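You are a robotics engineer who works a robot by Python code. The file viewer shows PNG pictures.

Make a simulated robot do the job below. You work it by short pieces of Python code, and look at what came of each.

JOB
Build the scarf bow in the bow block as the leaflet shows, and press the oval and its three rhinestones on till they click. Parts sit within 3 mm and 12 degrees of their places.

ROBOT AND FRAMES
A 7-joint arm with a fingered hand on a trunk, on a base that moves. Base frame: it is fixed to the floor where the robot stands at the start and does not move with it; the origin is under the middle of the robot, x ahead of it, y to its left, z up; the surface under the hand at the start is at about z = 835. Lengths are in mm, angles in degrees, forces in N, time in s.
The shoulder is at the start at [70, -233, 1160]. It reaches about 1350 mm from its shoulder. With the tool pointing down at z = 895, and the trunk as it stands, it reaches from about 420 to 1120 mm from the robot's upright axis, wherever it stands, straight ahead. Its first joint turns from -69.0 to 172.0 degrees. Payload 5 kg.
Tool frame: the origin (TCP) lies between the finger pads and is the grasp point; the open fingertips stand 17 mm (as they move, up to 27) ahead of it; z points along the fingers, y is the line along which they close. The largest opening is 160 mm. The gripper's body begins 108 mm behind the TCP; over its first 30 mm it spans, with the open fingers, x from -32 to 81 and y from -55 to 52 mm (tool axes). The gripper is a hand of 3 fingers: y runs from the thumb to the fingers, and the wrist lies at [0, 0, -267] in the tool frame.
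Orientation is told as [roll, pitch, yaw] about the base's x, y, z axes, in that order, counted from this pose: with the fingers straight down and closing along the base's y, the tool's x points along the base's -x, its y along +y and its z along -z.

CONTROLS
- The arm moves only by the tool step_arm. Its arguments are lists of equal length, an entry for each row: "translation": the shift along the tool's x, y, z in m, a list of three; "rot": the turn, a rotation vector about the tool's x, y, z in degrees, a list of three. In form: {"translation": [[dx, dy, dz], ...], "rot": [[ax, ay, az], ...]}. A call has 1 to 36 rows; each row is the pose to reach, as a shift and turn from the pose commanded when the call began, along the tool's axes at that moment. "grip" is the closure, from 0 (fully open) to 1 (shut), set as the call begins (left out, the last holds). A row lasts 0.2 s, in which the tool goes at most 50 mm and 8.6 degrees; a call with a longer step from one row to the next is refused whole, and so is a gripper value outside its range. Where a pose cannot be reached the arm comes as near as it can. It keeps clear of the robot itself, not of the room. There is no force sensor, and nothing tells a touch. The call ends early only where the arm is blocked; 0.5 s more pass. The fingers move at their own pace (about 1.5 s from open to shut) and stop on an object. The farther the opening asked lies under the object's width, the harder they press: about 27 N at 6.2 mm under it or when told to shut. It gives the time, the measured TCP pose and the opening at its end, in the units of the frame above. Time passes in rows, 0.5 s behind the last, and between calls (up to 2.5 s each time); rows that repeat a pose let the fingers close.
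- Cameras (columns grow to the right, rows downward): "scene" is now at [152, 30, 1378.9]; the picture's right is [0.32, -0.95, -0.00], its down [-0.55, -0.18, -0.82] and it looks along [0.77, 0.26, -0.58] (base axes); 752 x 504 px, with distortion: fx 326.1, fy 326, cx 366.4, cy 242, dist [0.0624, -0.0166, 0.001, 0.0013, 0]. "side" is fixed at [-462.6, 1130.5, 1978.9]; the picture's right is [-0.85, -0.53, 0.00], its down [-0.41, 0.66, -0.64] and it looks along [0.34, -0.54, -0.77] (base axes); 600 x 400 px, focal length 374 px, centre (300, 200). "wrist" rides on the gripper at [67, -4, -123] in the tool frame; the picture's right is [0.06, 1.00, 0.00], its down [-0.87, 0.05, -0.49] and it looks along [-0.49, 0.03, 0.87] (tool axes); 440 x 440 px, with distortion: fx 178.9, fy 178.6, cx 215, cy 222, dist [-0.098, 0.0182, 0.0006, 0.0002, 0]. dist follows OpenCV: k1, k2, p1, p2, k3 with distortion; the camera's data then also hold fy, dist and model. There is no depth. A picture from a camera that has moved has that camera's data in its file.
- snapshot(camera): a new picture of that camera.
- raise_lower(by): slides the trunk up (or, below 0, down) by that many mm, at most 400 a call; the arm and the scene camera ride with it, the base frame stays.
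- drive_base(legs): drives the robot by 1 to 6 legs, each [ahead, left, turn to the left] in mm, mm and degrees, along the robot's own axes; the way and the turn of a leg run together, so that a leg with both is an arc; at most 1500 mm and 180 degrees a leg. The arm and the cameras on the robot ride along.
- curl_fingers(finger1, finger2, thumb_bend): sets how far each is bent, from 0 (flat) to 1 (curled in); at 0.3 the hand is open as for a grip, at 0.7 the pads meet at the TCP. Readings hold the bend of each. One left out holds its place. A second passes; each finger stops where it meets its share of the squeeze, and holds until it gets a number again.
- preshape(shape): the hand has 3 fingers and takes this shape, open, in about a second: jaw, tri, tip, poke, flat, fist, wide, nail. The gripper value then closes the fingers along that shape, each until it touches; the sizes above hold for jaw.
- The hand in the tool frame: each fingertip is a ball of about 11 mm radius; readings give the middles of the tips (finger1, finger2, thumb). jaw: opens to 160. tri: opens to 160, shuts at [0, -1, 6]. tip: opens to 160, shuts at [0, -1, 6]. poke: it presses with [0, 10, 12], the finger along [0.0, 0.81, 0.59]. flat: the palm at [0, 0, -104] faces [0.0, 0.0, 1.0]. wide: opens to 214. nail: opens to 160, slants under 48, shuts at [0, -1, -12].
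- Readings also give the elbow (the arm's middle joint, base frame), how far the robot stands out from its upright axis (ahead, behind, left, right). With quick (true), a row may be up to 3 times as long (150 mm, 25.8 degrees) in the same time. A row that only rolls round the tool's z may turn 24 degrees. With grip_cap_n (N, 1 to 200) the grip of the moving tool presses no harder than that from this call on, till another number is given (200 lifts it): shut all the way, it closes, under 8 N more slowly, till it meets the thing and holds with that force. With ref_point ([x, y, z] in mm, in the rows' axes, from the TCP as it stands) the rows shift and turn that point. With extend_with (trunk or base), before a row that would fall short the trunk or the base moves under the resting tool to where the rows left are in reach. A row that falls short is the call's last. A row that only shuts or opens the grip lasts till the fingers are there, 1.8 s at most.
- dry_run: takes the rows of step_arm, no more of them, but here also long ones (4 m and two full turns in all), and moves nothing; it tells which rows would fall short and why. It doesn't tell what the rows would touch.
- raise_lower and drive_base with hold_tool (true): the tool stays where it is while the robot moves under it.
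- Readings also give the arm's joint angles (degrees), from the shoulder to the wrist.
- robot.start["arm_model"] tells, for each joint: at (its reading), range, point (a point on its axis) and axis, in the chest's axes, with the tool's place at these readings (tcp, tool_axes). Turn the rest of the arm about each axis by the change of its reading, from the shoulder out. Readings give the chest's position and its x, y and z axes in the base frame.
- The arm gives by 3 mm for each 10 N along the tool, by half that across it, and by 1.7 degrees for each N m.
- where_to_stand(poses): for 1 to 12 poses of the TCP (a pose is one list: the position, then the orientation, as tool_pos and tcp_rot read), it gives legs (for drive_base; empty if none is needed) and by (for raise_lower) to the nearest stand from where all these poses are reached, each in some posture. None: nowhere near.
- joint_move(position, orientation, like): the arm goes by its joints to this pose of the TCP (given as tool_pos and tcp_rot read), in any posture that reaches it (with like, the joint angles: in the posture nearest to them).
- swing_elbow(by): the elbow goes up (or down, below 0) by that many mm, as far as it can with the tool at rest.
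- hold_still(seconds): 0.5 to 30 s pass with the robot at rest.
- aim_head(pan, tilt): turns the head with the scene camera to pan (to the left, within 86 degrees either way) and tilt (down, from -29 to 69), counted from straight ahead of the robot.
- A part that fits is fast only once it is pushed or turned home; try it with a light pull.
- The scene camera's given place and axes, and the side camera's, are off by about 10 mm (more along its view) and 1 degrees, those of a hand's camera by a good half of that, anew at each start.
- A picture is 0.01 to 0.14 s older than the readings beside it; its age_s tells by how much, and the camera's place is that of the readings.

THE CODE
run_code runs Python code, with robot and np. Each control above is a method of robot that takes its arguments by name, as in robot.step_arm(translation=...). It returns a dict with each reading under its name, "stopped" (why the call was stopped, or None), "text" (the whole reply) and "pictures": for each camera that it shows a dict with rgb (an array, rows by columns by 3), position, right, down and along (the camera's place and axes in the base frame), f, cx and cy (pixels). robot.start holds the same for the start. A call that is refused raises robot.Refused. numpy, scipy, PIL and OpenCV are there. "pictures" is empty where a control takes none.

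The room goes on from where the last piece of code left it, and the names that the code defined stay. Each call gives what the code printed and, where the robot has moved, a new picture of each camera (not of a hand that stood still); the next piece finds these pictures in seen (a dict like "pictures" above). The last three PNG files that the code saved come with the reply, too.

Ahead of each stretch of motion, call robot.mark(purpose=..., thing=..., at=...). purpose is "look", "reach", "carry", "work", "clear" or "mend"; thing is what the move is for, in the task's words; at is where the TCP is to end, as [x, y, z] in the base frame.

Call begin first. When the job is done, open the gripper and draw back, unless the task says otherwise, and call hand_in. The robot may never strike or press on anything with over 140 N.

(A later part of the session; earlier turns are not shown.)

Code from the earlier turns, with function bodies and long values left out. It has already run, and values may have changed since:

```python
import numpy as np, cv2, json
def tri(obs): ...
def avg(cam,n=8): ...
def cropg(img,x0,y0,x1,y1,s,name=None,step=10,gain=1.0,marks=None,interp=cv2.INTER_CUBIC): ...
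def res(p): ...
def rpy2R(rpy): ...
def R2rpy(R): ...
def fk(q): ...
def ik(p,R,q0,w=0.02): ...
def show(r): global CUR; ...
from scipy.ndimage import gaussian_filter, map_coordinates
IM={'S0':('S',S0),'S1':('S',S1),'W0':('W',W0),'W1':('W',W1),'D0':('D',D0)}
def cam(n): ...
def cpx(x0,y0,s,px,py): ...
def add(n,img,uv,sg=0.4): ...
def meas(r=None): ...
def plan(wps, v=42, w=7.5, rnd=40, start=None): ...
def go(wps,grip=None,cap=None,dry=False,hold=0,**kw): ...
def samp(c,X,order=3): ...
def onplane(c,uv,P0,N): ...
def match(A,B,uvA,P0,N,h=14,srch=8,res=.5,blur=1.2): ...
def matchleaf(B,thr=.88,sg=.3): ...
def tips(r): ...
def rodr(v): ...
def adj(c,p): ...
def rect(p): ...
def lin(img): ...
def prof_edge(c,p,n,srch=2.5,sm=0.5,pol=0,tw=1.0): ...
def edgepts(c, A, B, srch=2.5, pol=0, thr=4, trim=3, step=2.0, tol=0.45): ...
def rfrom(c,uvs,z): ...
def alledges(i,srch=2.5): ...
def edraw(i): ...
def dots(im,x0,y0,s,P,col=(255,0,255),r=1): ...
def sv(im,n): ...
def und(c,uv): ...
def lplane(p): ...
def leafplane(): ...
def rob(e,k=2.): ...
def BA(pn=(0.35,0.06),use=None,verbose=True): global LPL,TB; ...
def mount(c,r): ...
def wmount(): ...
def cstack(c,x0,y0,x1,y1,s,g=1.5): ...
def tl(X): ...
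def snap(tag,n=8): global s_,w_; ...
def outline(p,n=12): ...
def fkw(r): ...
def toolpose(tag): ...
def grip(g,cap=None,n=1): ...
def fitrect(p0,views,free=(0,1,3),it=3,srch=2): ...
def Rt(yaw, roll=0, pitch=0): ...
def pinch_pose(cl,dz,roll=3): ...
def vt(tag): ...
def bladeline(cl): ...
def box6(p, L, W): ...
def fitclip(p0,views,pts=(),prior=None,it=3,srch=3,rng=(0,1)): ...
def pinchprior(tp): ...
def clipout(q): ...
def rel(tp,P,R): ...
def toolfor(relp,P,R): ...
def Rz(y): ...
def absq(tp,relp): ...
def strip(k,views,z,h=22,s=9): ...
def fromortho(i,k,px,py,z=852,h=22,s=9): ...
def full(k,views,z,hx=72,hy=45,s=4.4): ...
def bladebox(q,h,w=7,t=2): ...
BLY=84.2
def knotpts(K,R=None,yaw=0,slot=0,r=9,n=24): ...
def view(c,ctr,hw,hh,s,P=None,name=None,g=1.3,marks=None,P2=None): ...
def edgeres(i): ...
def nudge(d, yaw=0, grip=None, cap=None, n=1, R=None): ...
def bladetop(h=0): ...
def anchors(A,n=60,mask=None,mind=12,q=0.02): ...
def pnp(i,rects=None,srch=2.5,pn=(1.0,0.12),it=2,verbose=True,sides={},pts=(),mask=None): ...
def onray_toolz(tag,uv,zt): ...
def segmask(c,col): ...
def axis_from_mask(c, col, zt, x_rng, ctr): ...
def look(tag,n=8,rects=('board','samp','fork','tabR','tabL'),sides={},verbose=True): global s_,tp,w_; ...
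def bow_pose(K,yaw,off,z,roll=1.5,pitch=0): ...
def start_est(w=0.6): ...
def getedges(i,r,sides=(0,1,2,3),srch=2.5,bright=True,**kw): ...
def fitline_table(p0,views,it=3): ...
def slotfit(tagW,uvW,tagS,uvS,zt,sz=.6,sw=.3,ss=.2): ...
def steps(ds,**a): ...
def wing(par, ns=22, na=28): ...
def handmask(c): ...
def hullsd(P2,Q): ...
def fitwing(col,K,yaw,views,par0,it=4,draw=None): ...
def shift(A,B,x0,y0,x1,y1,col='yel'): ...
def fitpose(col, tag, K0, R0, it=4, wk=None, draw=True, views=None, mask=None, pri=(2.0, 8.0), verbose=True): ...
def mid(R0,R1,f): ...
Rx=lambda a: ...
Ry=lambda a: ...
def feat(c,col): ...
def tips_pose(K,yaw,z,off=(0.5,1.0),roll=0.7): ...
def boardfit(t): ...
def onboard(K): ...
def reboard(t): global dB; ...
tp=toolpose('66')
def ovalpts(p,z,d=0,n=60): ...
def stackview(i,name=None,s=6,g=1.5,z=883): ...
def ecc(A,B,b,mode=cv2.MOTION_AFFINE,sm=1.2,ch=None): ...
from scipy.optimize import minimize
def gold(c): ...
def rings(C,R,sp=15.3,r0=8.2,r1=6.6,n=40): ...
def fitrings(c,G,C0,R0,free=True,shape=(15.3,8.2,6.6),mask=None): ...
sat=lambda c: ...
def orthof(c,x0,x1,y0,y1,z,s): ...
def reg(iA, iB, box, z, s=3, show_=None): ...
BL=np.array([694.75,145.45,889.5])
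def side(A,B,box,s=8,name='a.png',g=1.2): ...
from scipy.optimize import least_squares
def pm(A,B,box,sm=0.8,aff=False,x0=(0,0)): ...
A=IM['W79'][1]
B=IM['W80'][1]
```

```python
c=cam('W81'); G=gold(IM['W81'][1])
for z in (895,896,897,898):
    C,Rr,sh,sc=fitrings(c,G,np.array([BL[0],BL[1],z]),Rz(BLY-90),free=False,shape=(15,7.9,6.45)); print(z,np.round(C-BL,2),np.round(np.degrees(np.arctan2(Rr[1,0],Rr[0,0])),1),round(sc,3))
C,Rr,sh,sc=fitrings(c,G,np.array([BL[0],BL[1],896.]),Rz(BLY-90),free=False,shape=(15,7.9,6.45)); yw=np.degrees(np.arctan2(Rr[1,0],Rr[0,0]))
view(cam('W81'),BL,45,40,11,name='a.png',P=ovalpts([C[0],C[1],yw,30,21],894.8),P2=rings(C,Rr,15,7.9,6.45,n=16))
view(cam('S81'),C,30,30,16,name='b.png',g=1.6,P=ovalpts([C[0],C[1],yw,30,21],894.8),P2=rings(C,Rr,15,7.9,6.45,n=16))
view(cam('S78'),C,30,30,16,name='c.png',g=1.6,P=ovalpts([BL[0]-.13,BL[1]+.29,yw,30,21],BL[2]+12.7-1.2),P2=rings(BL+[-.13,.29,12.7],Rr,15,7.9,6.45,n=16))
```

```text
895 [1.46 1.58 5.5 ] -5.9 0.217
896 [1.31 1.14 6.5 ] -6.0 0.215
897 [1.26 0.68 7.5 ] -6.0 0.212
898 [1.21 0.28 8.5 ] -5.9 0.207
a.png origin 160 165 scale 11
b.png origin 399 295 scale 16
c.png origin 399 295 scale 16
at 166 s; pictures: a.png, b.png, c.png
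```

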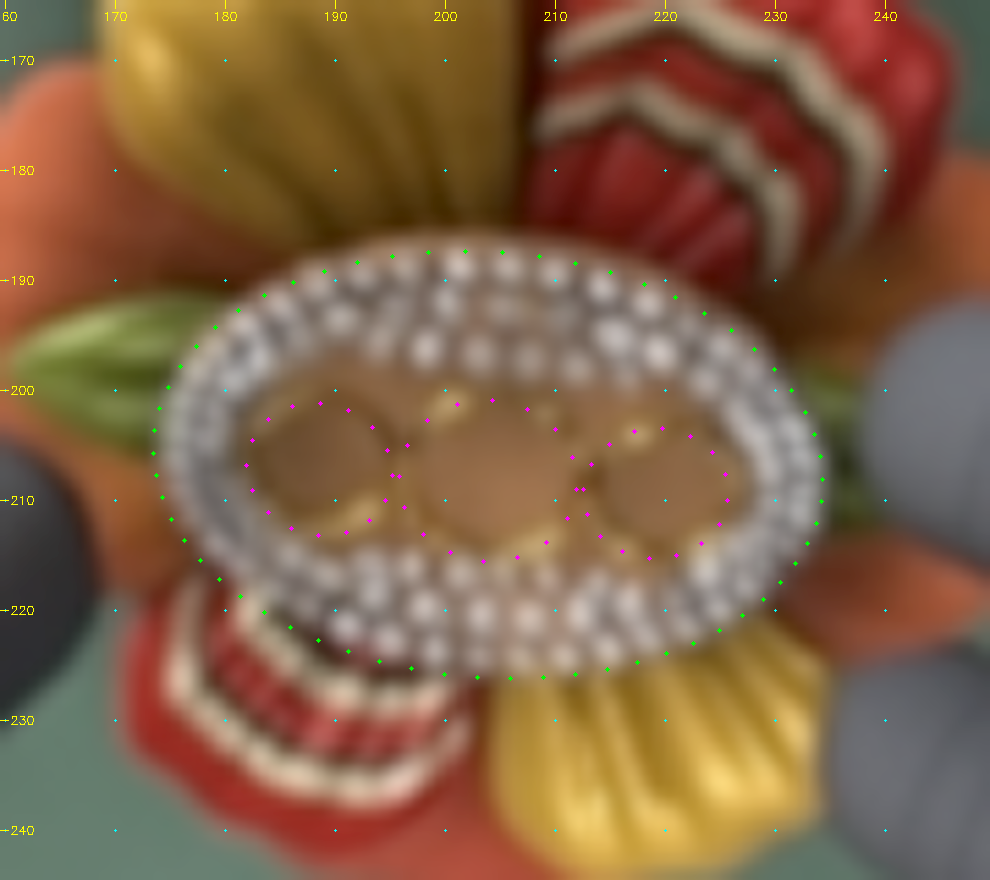

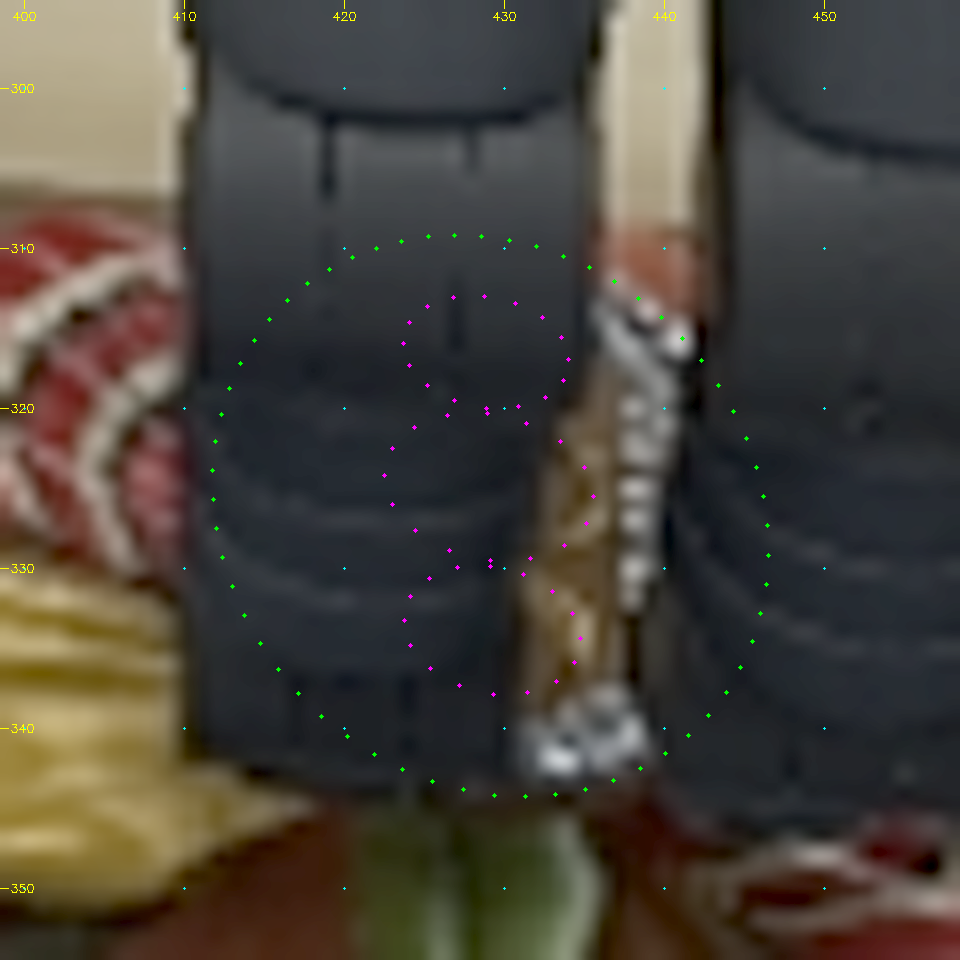

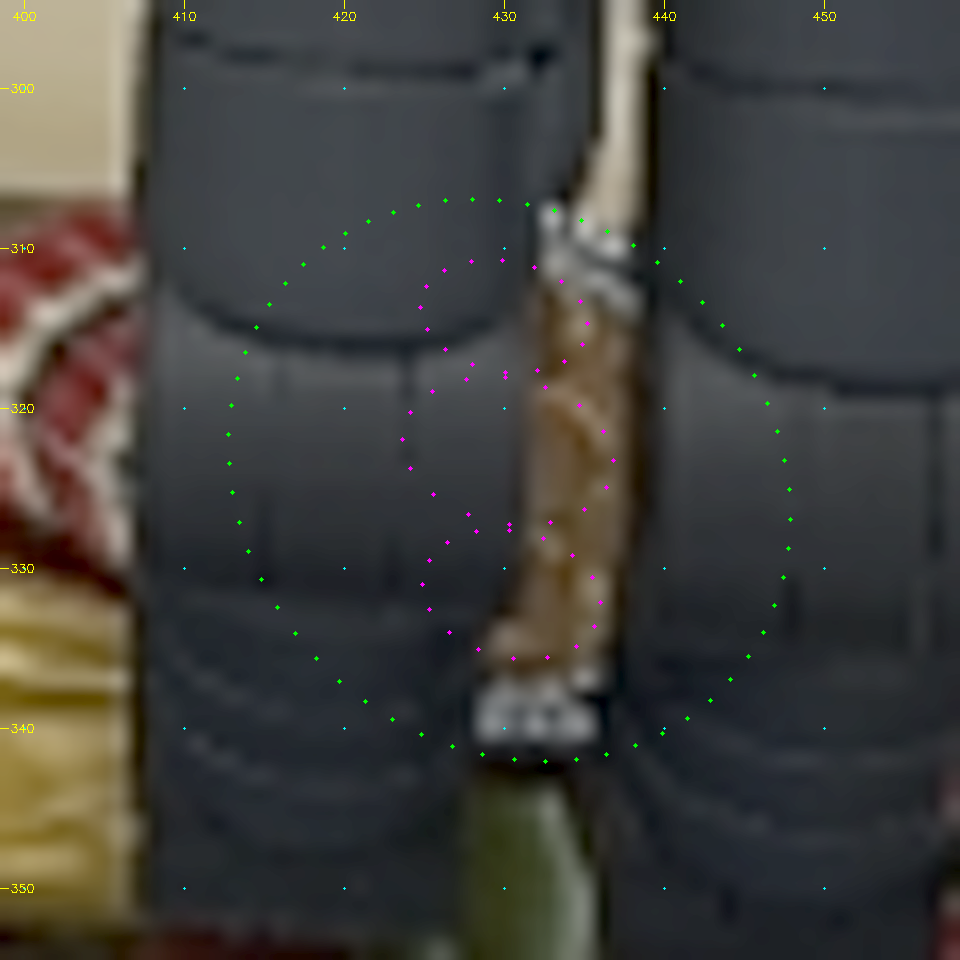

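```python
OV=np.array([C[0]-0.3,C[1]-0.3,896.])
for ro in (2.2,-2.2):
    R=Rt(84.5,ro,0); print(ro,(R@[0,-12,4.7+13.3])[2],(R@[0,11,6.1+13.3])[2])
ro=2.2 if (Rt(84.5,2.2,0)@[0,-12,0])[2]<0 else -2.2
R=Rt(84.5,ro,0); pc=OV-R@np.array([0,7,19.3]); print('contact TCP',pc,ro)
robot.mark(purpose='reach',thing='oval',at=(pc+[0.7,1,1.5]).tolist())
r=go([(pc+[0,0,6],R),(pc+[0,0,3],R)],start=tp,v=6,w=2,rnd=2,grip=1.0,cap=200)
look('82')
view(cam('W82'),BL,70,70,7,name='a.png',P=rings(OV,Rz(BLY-90),15,7.9,6.45,n=12))
view(cam('S82'),BL,65,50,8,name='b.png',g=1.6,P=rings(OV,Rz(BLY-90),15,7.9,6.45,n=12))
print(tp[0]-pc)
```

```text
2.2 -18.447386204441422 -18.96343467840333
-2.2 -17.526078786340943 -19.80796647832877
contact TCP [703.46215765 145.55313078 915.01705962] 2.2
5 rows
{'stopped': None, 'time_s': 167.5, 'tool_pos': [704.4, 149.0, 917.2], 'tcp_rot': [2.0, -0.2, 84.1], 'opening': 23.5, 'shape': 'tip', 'bend': [0.63, 0.65, 0.65], 'fingertips': [[15.4, 24.7, 6.8], [-14.6, 20.5, 6.7], [-0.6, -22.4, 4.7]], 'joint angles': [146.9, 29.4, -110.0, 132.6, -61.1, 44.0, 21.5], 'robot x, y, heading': [232.1, 204.1, 0.1], 'chest position': [236.0, 202.7, 959.5]}
mount [  66.55   -4.24 -122.86] rot [-0.11 -0.04  0.11] scene [ 391.6  208.5 1191.3] [ 0.8804  0.0483 -0.4718]
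W82 dp [ 0.6  -1.64 -1.09 -0.07 -0.01 -0.02] cost 33.4 edges [('board', 0, 48), ('board', 2, 32), ('board', 3, 12), ('samp', 0, 6), ('samp', 1, 10), ('samp', 2, 6), ('samp', 3, 9), ('fork', 1, 7), ('tabR', 0, 11), ('tabR', 1, 19), ('tabR', 2, 11), ('tabL', 2, 5)] pts 0
tool [703.62 146.94 917.87] [ 1.96 -0.17 84.23] minus reading [-0.8 -2.1  0.7]
a.png origin 142 135 scale 7
b.png origin 365 280 scale 8
[0.15847974 1.38543681 2.85107523]
at 168 s; pictures: scene, wrist, side, a.png, b.png
```

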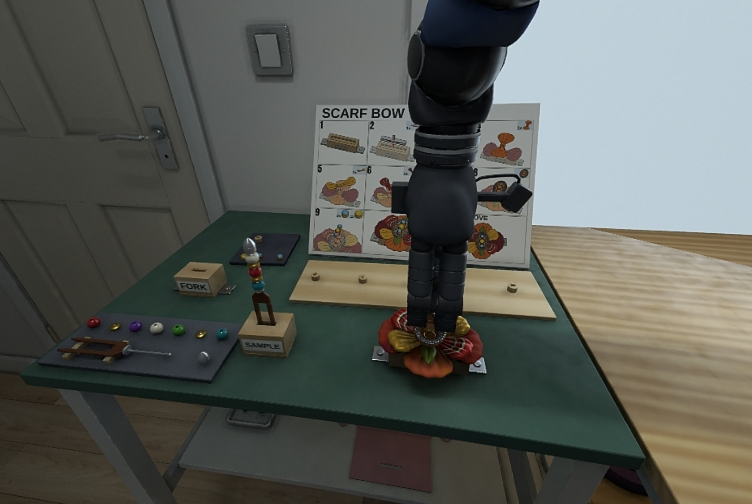

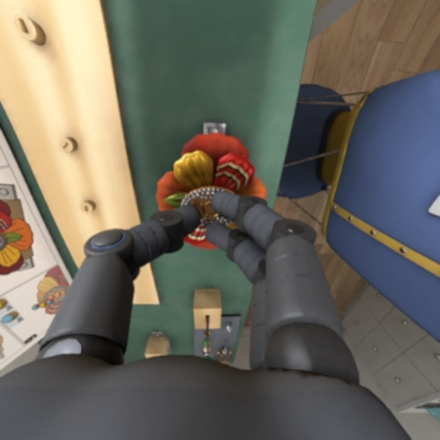

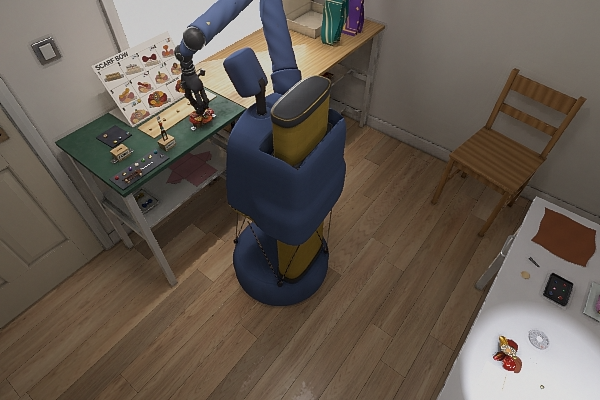

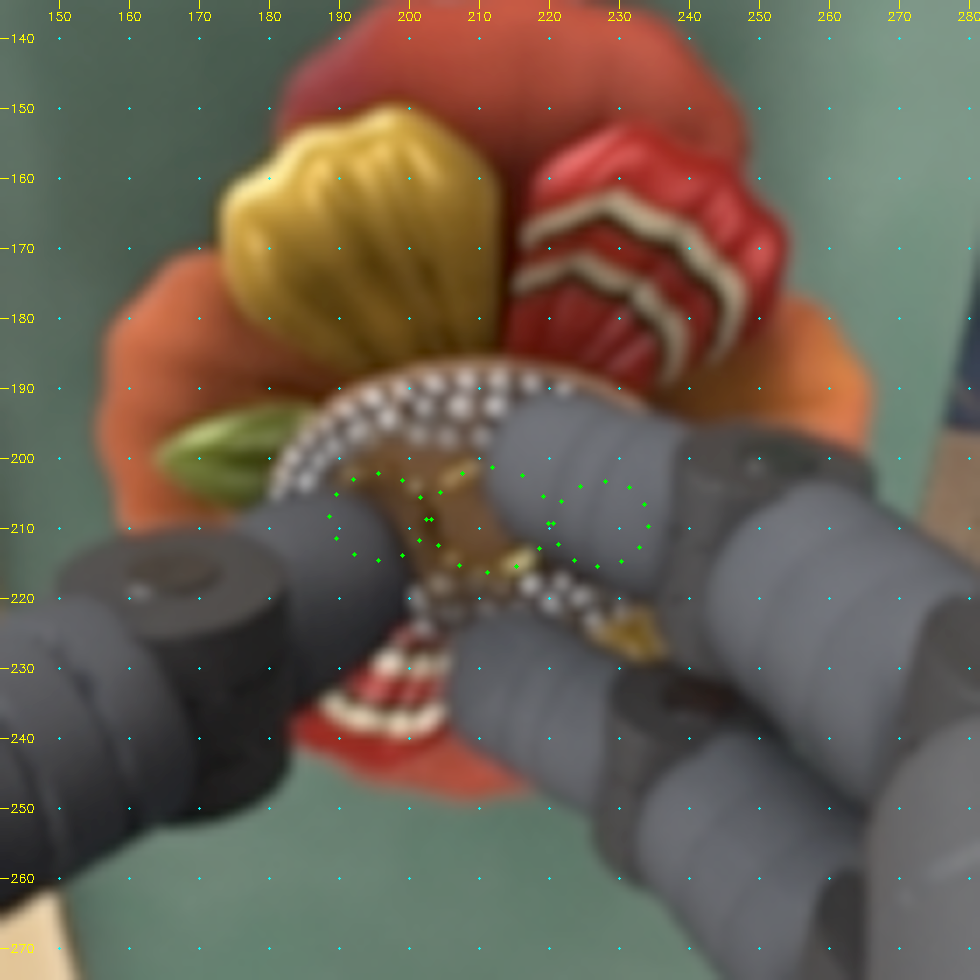

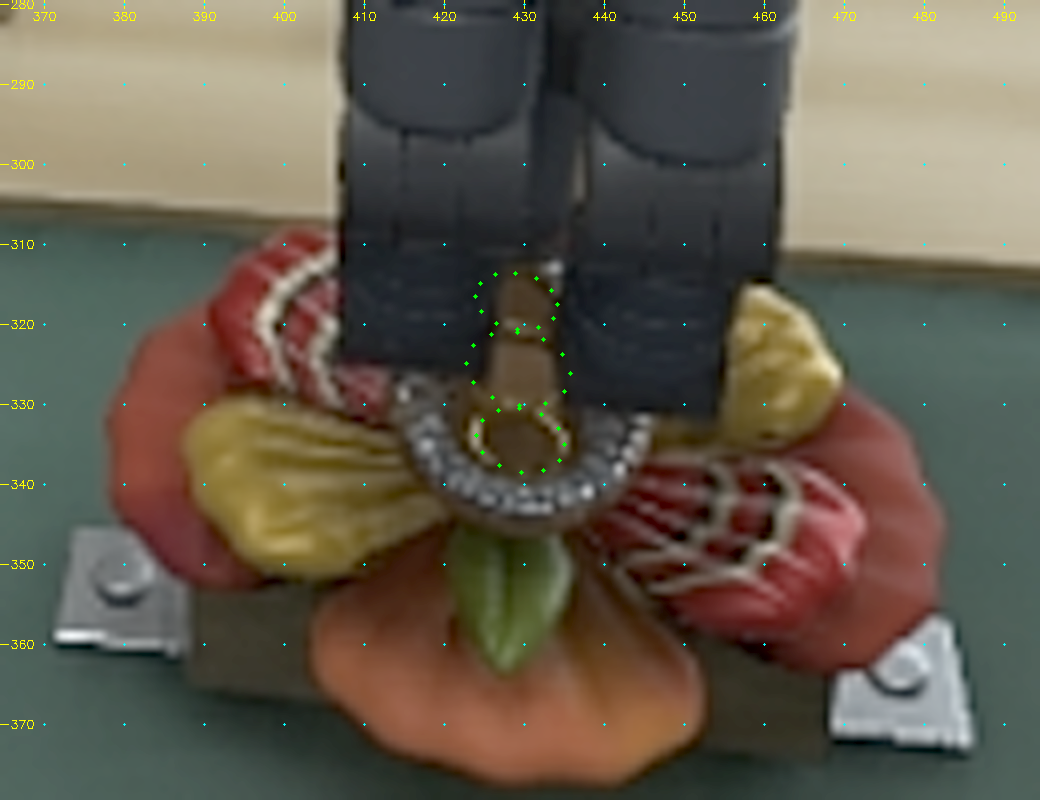

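```python
r=robot.snapshot(camera='wrist'); print(r['text'])
look('83')
def T(P): return tp[0]+np.array(P,float)@tp[1].T
P=T([[x,y,19.3] for x in(9.5,15,20.5,-9.5,-15,-20.5) for y in(11,)]+[[x,-12,18] for x in(-5.5,0,5.5)])
def ball(ctr,c,r=10.3,n=24):
    d=ctr-c['position']; d/=np.linalg.norm(d); a=np.cross(d,[0,0,1.]); a/=np.linalg.norm(a); b=np.cross(d,a); t=np.linspace(0,2*np.pi,n,endpoint=False)
    return ctr+r*(np.cos(t)[:,None]*a+np.sin(t)[:,None]*b)
c=cam('W83')
view(c,BL,50,50,10,name='a.png',P=P,P2=np.vstack([ball(T(q),c) for q in([15,11,6.1],[-15,11,6.1],[0,-12,4.7])]))
view(cam('S83'),OV,40,35,12,name='b.png',g=1.9,P=P)
```

```text
taken
mount [  66.55   -4.24 -122.86] rot [-0.11 -0.04  0.11] scene [ 391.6  208.5 1191.3] [ 0.8804  0.0483 -0.4718]
W83 dp [ 0.59 -1.62 -1.08 -0.07 -0.01 -0.02] cost 33.5 edges [('board', 0, 48), ('board', 2, 32), ('board', 3, 13), ('samp', 0, 6), ('samp', 1, 10), ('samp', 2, 6), ('samp', 3, 9), ('fork', 1, 7), ('tabR', 0, 11), ('tabR', 1, 19), ('tabR', 2, 11), ('tabL', 2, 5)] pts 0
tool [703.63 146.95 917.87] [ 1.96 -0.17 84.23] minus reading [-0.8 -2.   0.7]
a.png origin 162 155 scale 10
b.png origin 389 290 scale 12
at 168 s; pictures: a.png, b.png
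```

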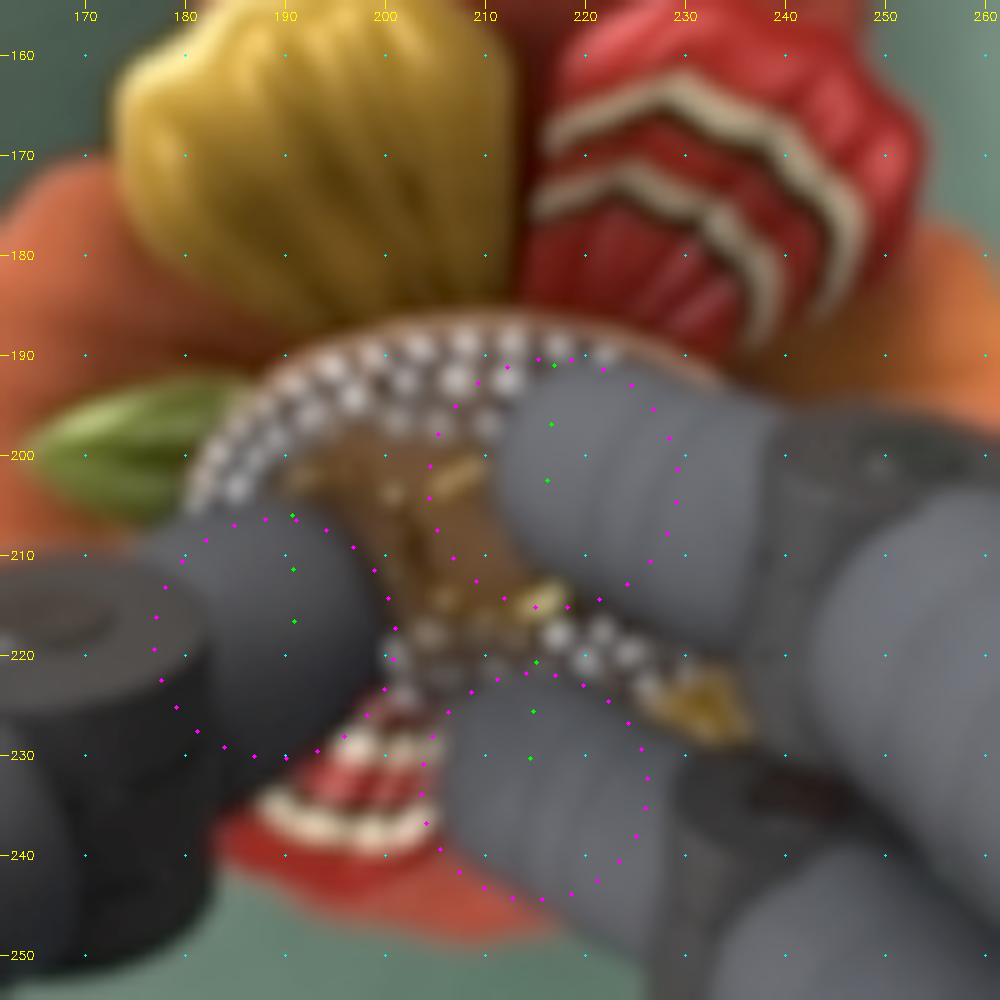

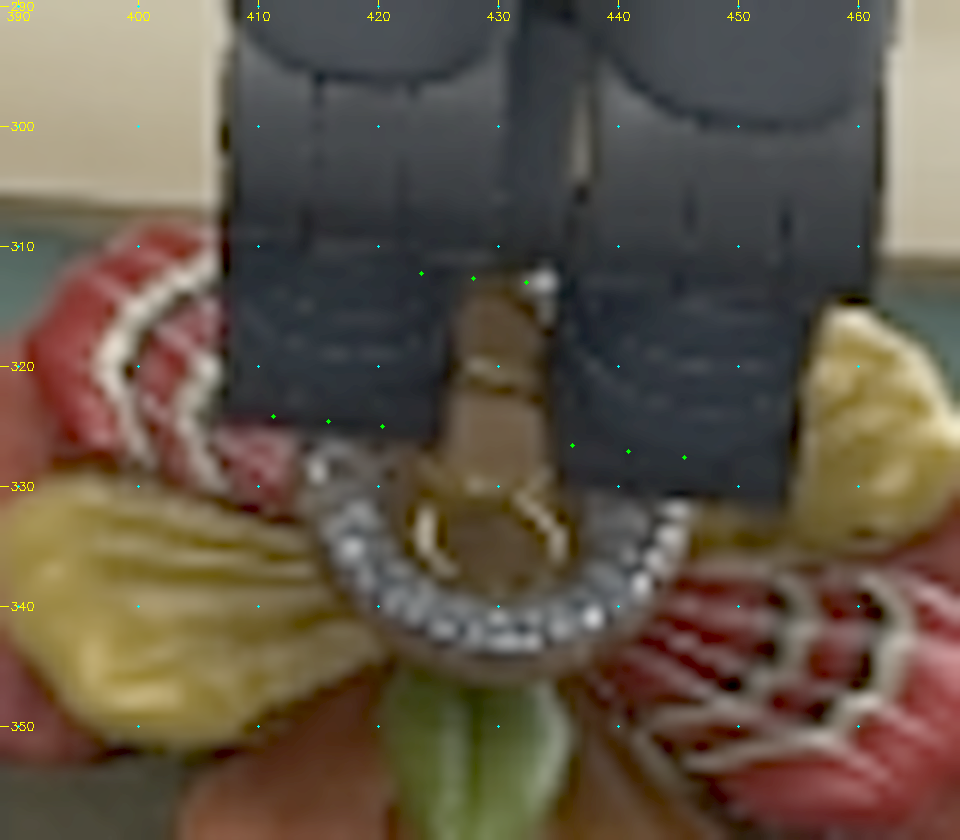

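```python
robot.mark(purpose='work',thing='oval',at=[704.2,147.5,911])
r=steps([[0,-0.5,-0.3],[0,-0.9,-1.2],[0,-1.0,-3],[0,-1.0,-5.2],[0,-1.0,-7.5],[0,-1.0,-9.8],[0,-1.0,-12]])
look('84')
side(IM['S83'][1]['rgb'],IM['S84'][1]['rgb'],(370,295,495,385),6,'b.png',1.6)
side(IM['W83'][1]['rgb'],IM['W84'][1]['rgb'],(140,125,280,270),5,'a.png')
```

```text
{'stopped': None, 'time_s': 170.0, 'tool_pos': [706.6, 146.2, 909.1], 'tcp_rot': [2.1, -0.3, 84.1], 'opening': 0.1, 'shape': 'tip', 'bend': [0.72, 0.72, 0.7], 'fingertips': [[15.4, 5.2, 3.3], [-14.7, 3.9, 5.0], [0.0, -4.4, 2.1]], 'joint angles': [146.1, 29.6, -110.1, 133.1, -61.0, 42.9, 21.8], 'robot x, y, heading': [232.2, 204.1, 0.1], 'chest position': [235.9, 202.6, 959.6]}
mount [  67.16   -2.92 -122.64] rot [-0.09  0.14  0.12] scene [ 391.6  208.3 1191.4] [ 0.8804  0.0483 -0.4718]
W84 dp [ 0.48  0.01 -0.56 -0.01  0.06  0.05] cost 30.2 edges [('board', 0, 46), ('board', 2, 32), ('board', 3, 10), ('samp', 0, 6), ('samp', 1, 11), ('samp', 2, 6), ('samp', 3, 9), ('fork', 1, 5), ('tabR', 0, 12), ('tabR', 1, 20), ('tabR', 2, 12), ('tabL', 0, 8)] pts 0
tool [704.9  145.26 909.9 ] [ 1.98 -0.23 84.12] minus reading [-1.7 -0.9  0.8]
at 170 s; pictures: scene, wrist, side, b.png, a.png
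```

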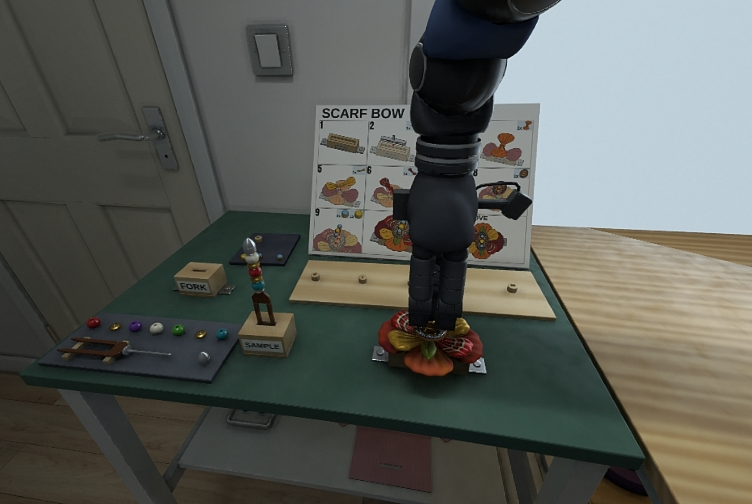

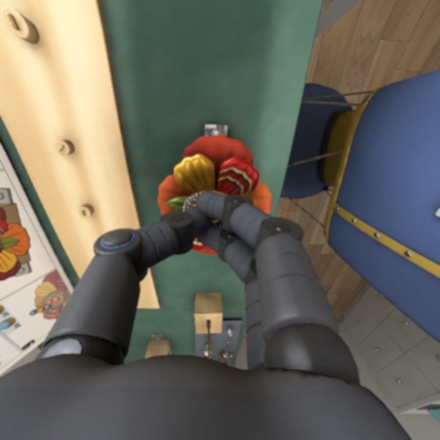

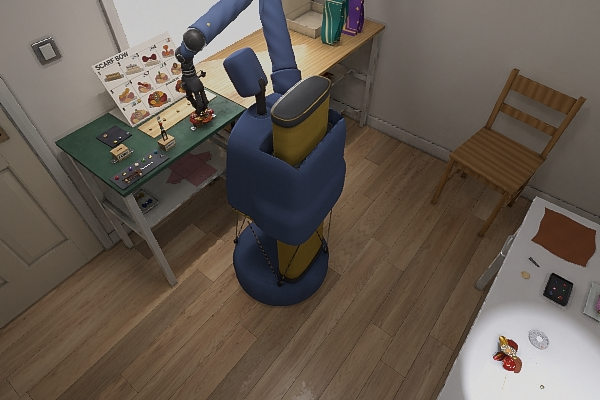

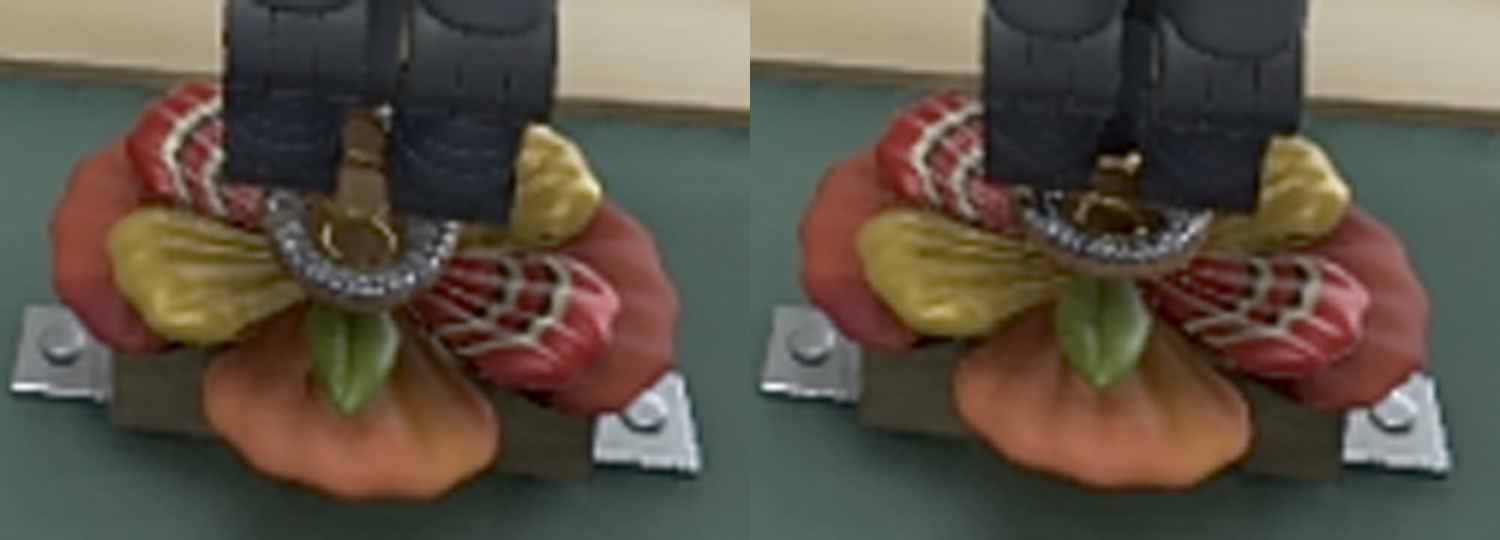

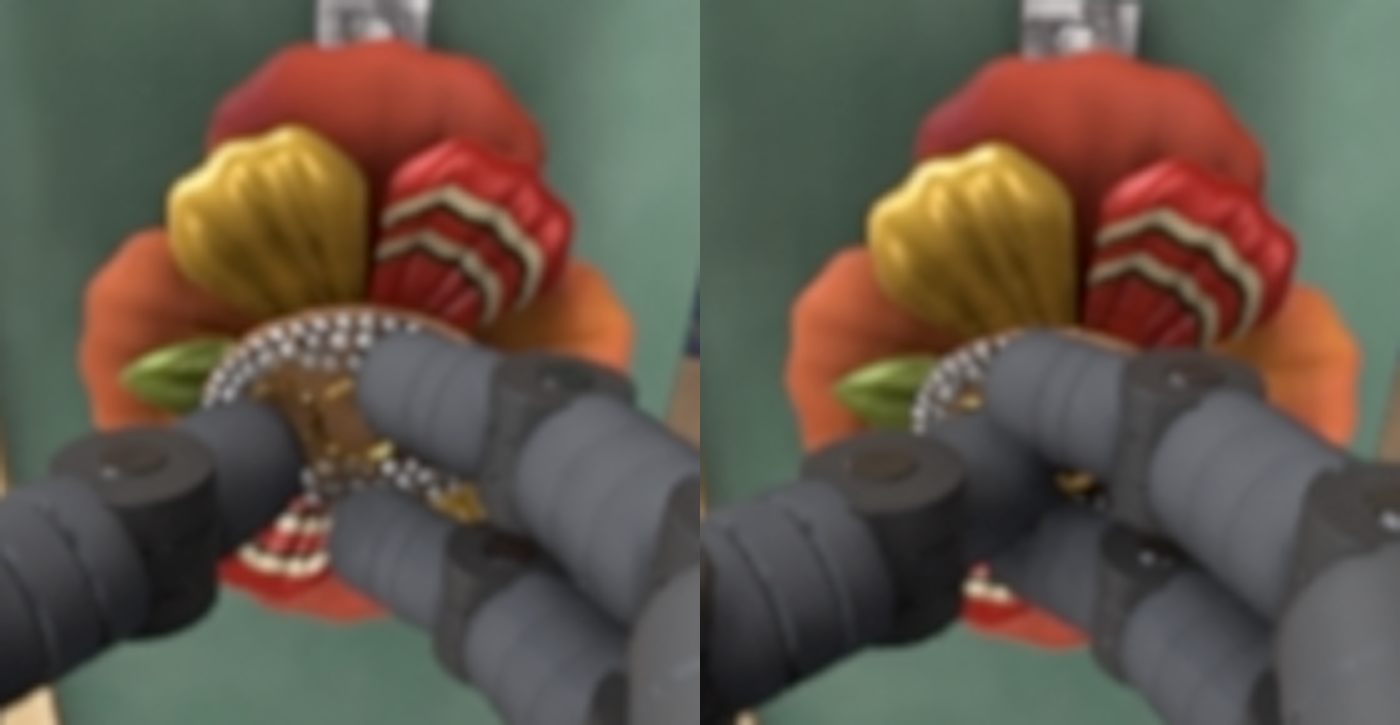

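```python
robot.mark(purpose='mend',thing='oval',at=[697.5,147,919])
r=steps([[-0.2,0,2.5],[-0.8,0,6.5],[-1.5,0,11],[-3.5,0.2,14],[-6,0.4,15],[-7.3,0.5,15]])
look('85')
side(IM['S83'][1]['rgb'],IM['S85'][1]['rgb'],(370,295,495,385),6,'b.png',1.6)
view(cam('W85'),BL,60,60,8,name='a.png',P=ovalpts([OV[0],OV[1],-6,30,21],894.8))
view(cam('S85'),OV,40,35,12,name='c.png',g=1.9,P=ovalpts([OV[0],OV[1],-6,30,21],894.8))
```

```text
{'stopped': None, 'time_s': 171.6, 'tool_pos': [696.7, 146.6, 918.5], 'tcp_rot': [2.3, -0.3, 84.2], 'opening': 0.1, 'shape': 'tip', 'bend': [0.72, 0.72, 0.7], 'fingertips': [[15.6, 5.0, 4.6], [-15.4, 3.2, 5.8], [0.0, -4.4, 2.1]], 'joint angles': [146.8, 30.0, -109.1, 133.3, -61.4, 44.6, 22.2], 'robot x, y, heading': [232.1, 204.1, 0.1], 'chest position': [235.8, 202.6, 959.5]}
mount [  67.38   -4.29 -122.93] rot [-0.26  0.04 -0.14] scene [ 391.5  208.5 1191.3] [ 0.8804  0.0483 -0.4718]
W85 dp [ 0.84  0.12 -0.39 -0.15  0.07 -0.1 ] cost 16.5 edges [('board', 0, 44), ('board', 2, 34), ('board', 3, 8), ('samp', 0, 6), ('samp', 1, 10), ('samp', 2, 6), ('samp', 3, 9), ('fork', 1, 7), ('tabR', 0, 12), ('tabR', 1, 19), ('tabR', 2, 11)] pts 0
tool [695.71 145.45 919.43] [ 2.34 -0.19 84.19] minus reading [-1.  -1.2  0.9]
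a.png origin 144 146 scale 8
c.png origin 389 290 scale 12
at 181 s; pictures: scene, wrist, side, b.png, a.png, c.png
```

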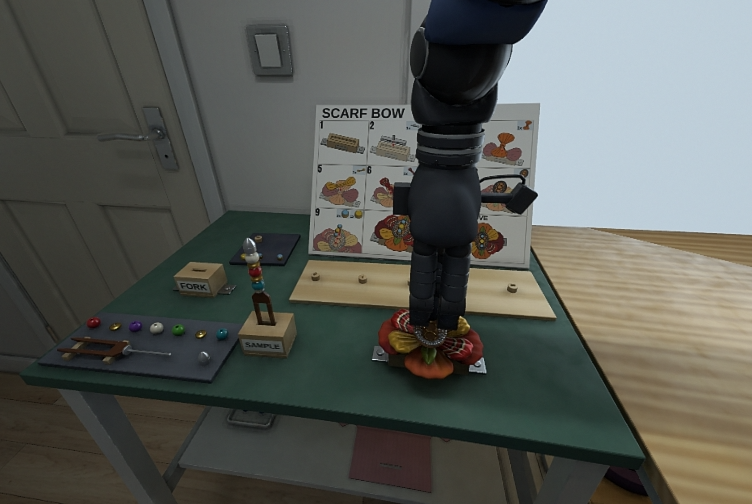

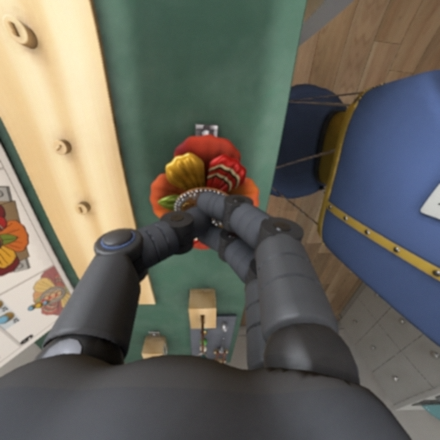

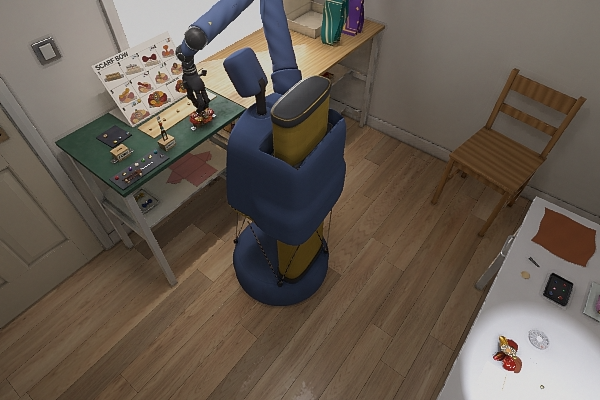

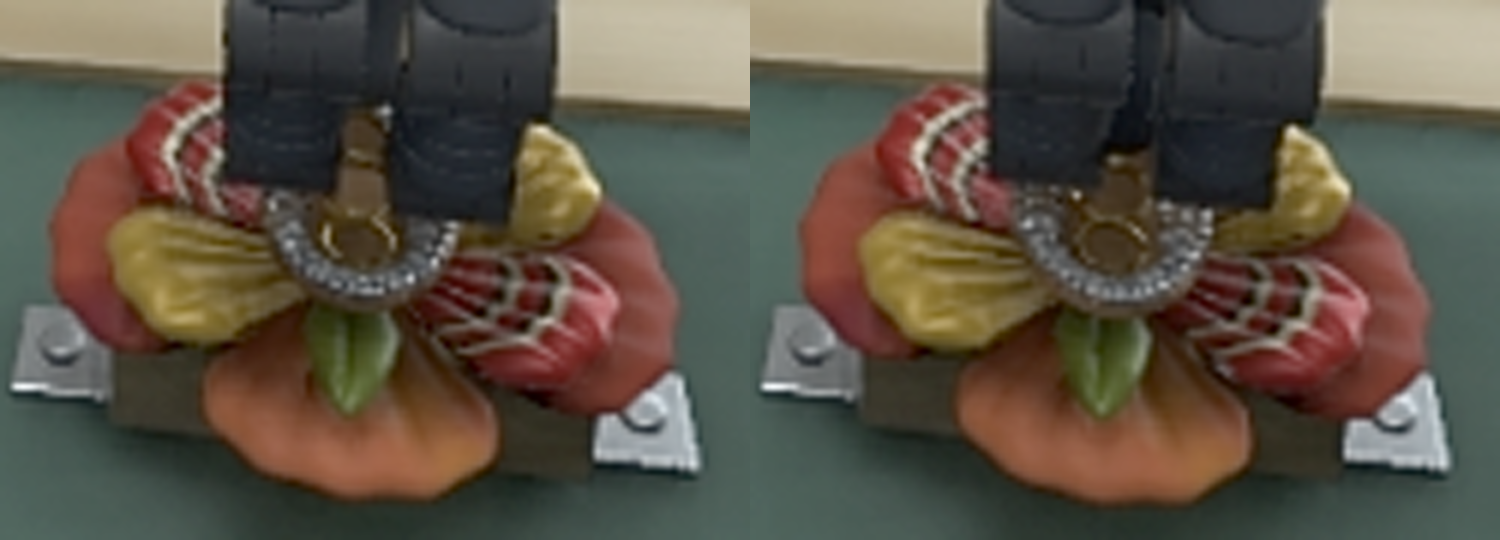

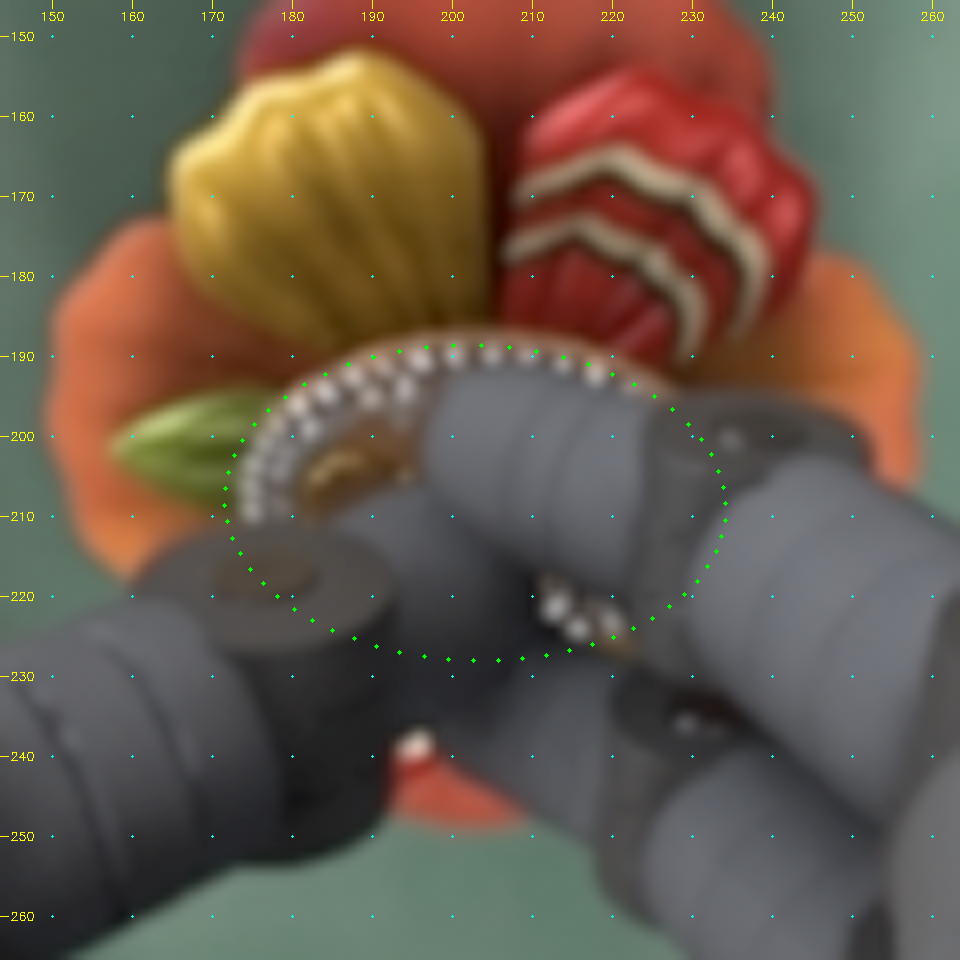

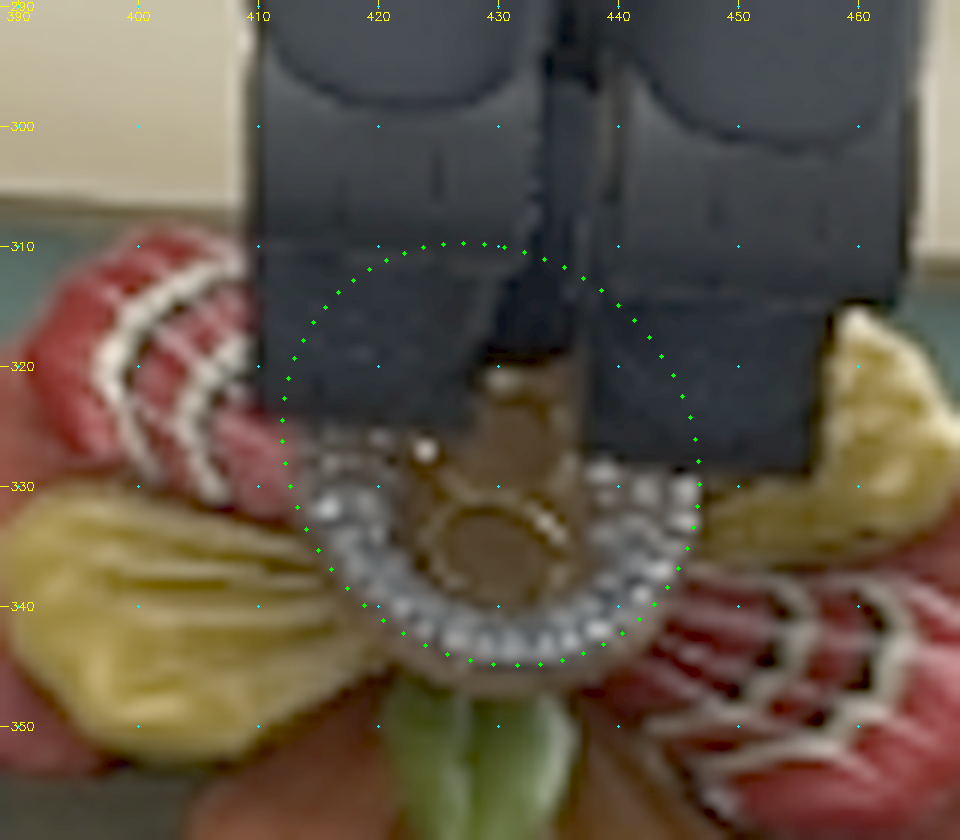

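```python
OV=np.array([695.3,146.2,895.7]); R=tp[1]
pc=OV-R@np.array([0,5.5,19.3]); d=pc+[0,0,2.5]-tp[0]; print(pc,d)
robot.mark(purpose='reach',thing='oval',at=(pc+[0.9,1.2,1.5]).tolist())
r=steps([d*[.25,.25,0],d*[.6,.6,.2],d*[.9,.9,.7],d],grip=0.95)
look('86',n=2)
view(cam('W86'),BL,50,50,10,name='a.png',P=ovalpts([OV[0],OV[1],-6,30,21],894.8),P2=np.vstack([ball(T(q),cam('W86')) for q in CUR['fingertips']]))
view(cam('S86'),OV,40,35,12,name='b.png',g=1.9,P=ovalpts([OV[0],OV[1],-6,30,21],894.8),P2=np.vstack([ball(T(q),cam('S86')) for q in CUR['fingertips']]))
print(tp[0]-pc)
```

```text
[701.54463158 145.5008902  914.75927128] [ 5.83781895  0.05495836 -2.17399783]
{'stopped': None, 'time_s': 182.6, 'tool_pos': [704.3, 146.5, 916.0], 'tcp_rot': [2.5, -0.2, 84.2], 'opening': 7.1, 'shape': 'tip', 'bend': [0.68, 0.68, 0.68], 'fingertips': [[15.1, 14.1, 5.5], [-15.3, 14.6, 5.7], [-0.6, -15.7, 4.9]], 'joint angles': [146.8, 29.6, -110.2, 132.6, -60.9, 44.2, 21.4], 'robot x, y, heading': [232.1, 204.1, 0.1], 'chest position': [236.0, 202.7, 959.8]}
mount [  66.1    -2.7  -123.07] rot [-0.05  0.17  0.02] scene [ 391.7  208.4 1191.5] [ 0.8803  0.0483 -0.4719]
W86 dp [ 0.61 -1.01 -0.8  -0.07  0.04 -0.1 ] cost 40.4 edges [('board', 0, 46), ('board', 2, 31), ('board', 3, 13), ('samp', 0, 6), ('samp', 1, 10), ('samp', 2, 6), ('samp', 3, 9), ('fork', 1, 5), ('tabR', 0, 9), ('tabR', 1, 19), ('tabR', 2, 11), ('tabL', 0, 4)] pts 0
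tool [702.44 145.82 917.05] [ 2.33 -0.22 84.24] minus reading [-1.9 -0.7  1.1]
a.png origin 161 157 scale 10
b.png origin 389 291 scale 12
[0.8957081  0.31997203 2.29232108]
at 183 s; pictures: scene, wrist, side, a.png, b.png
```

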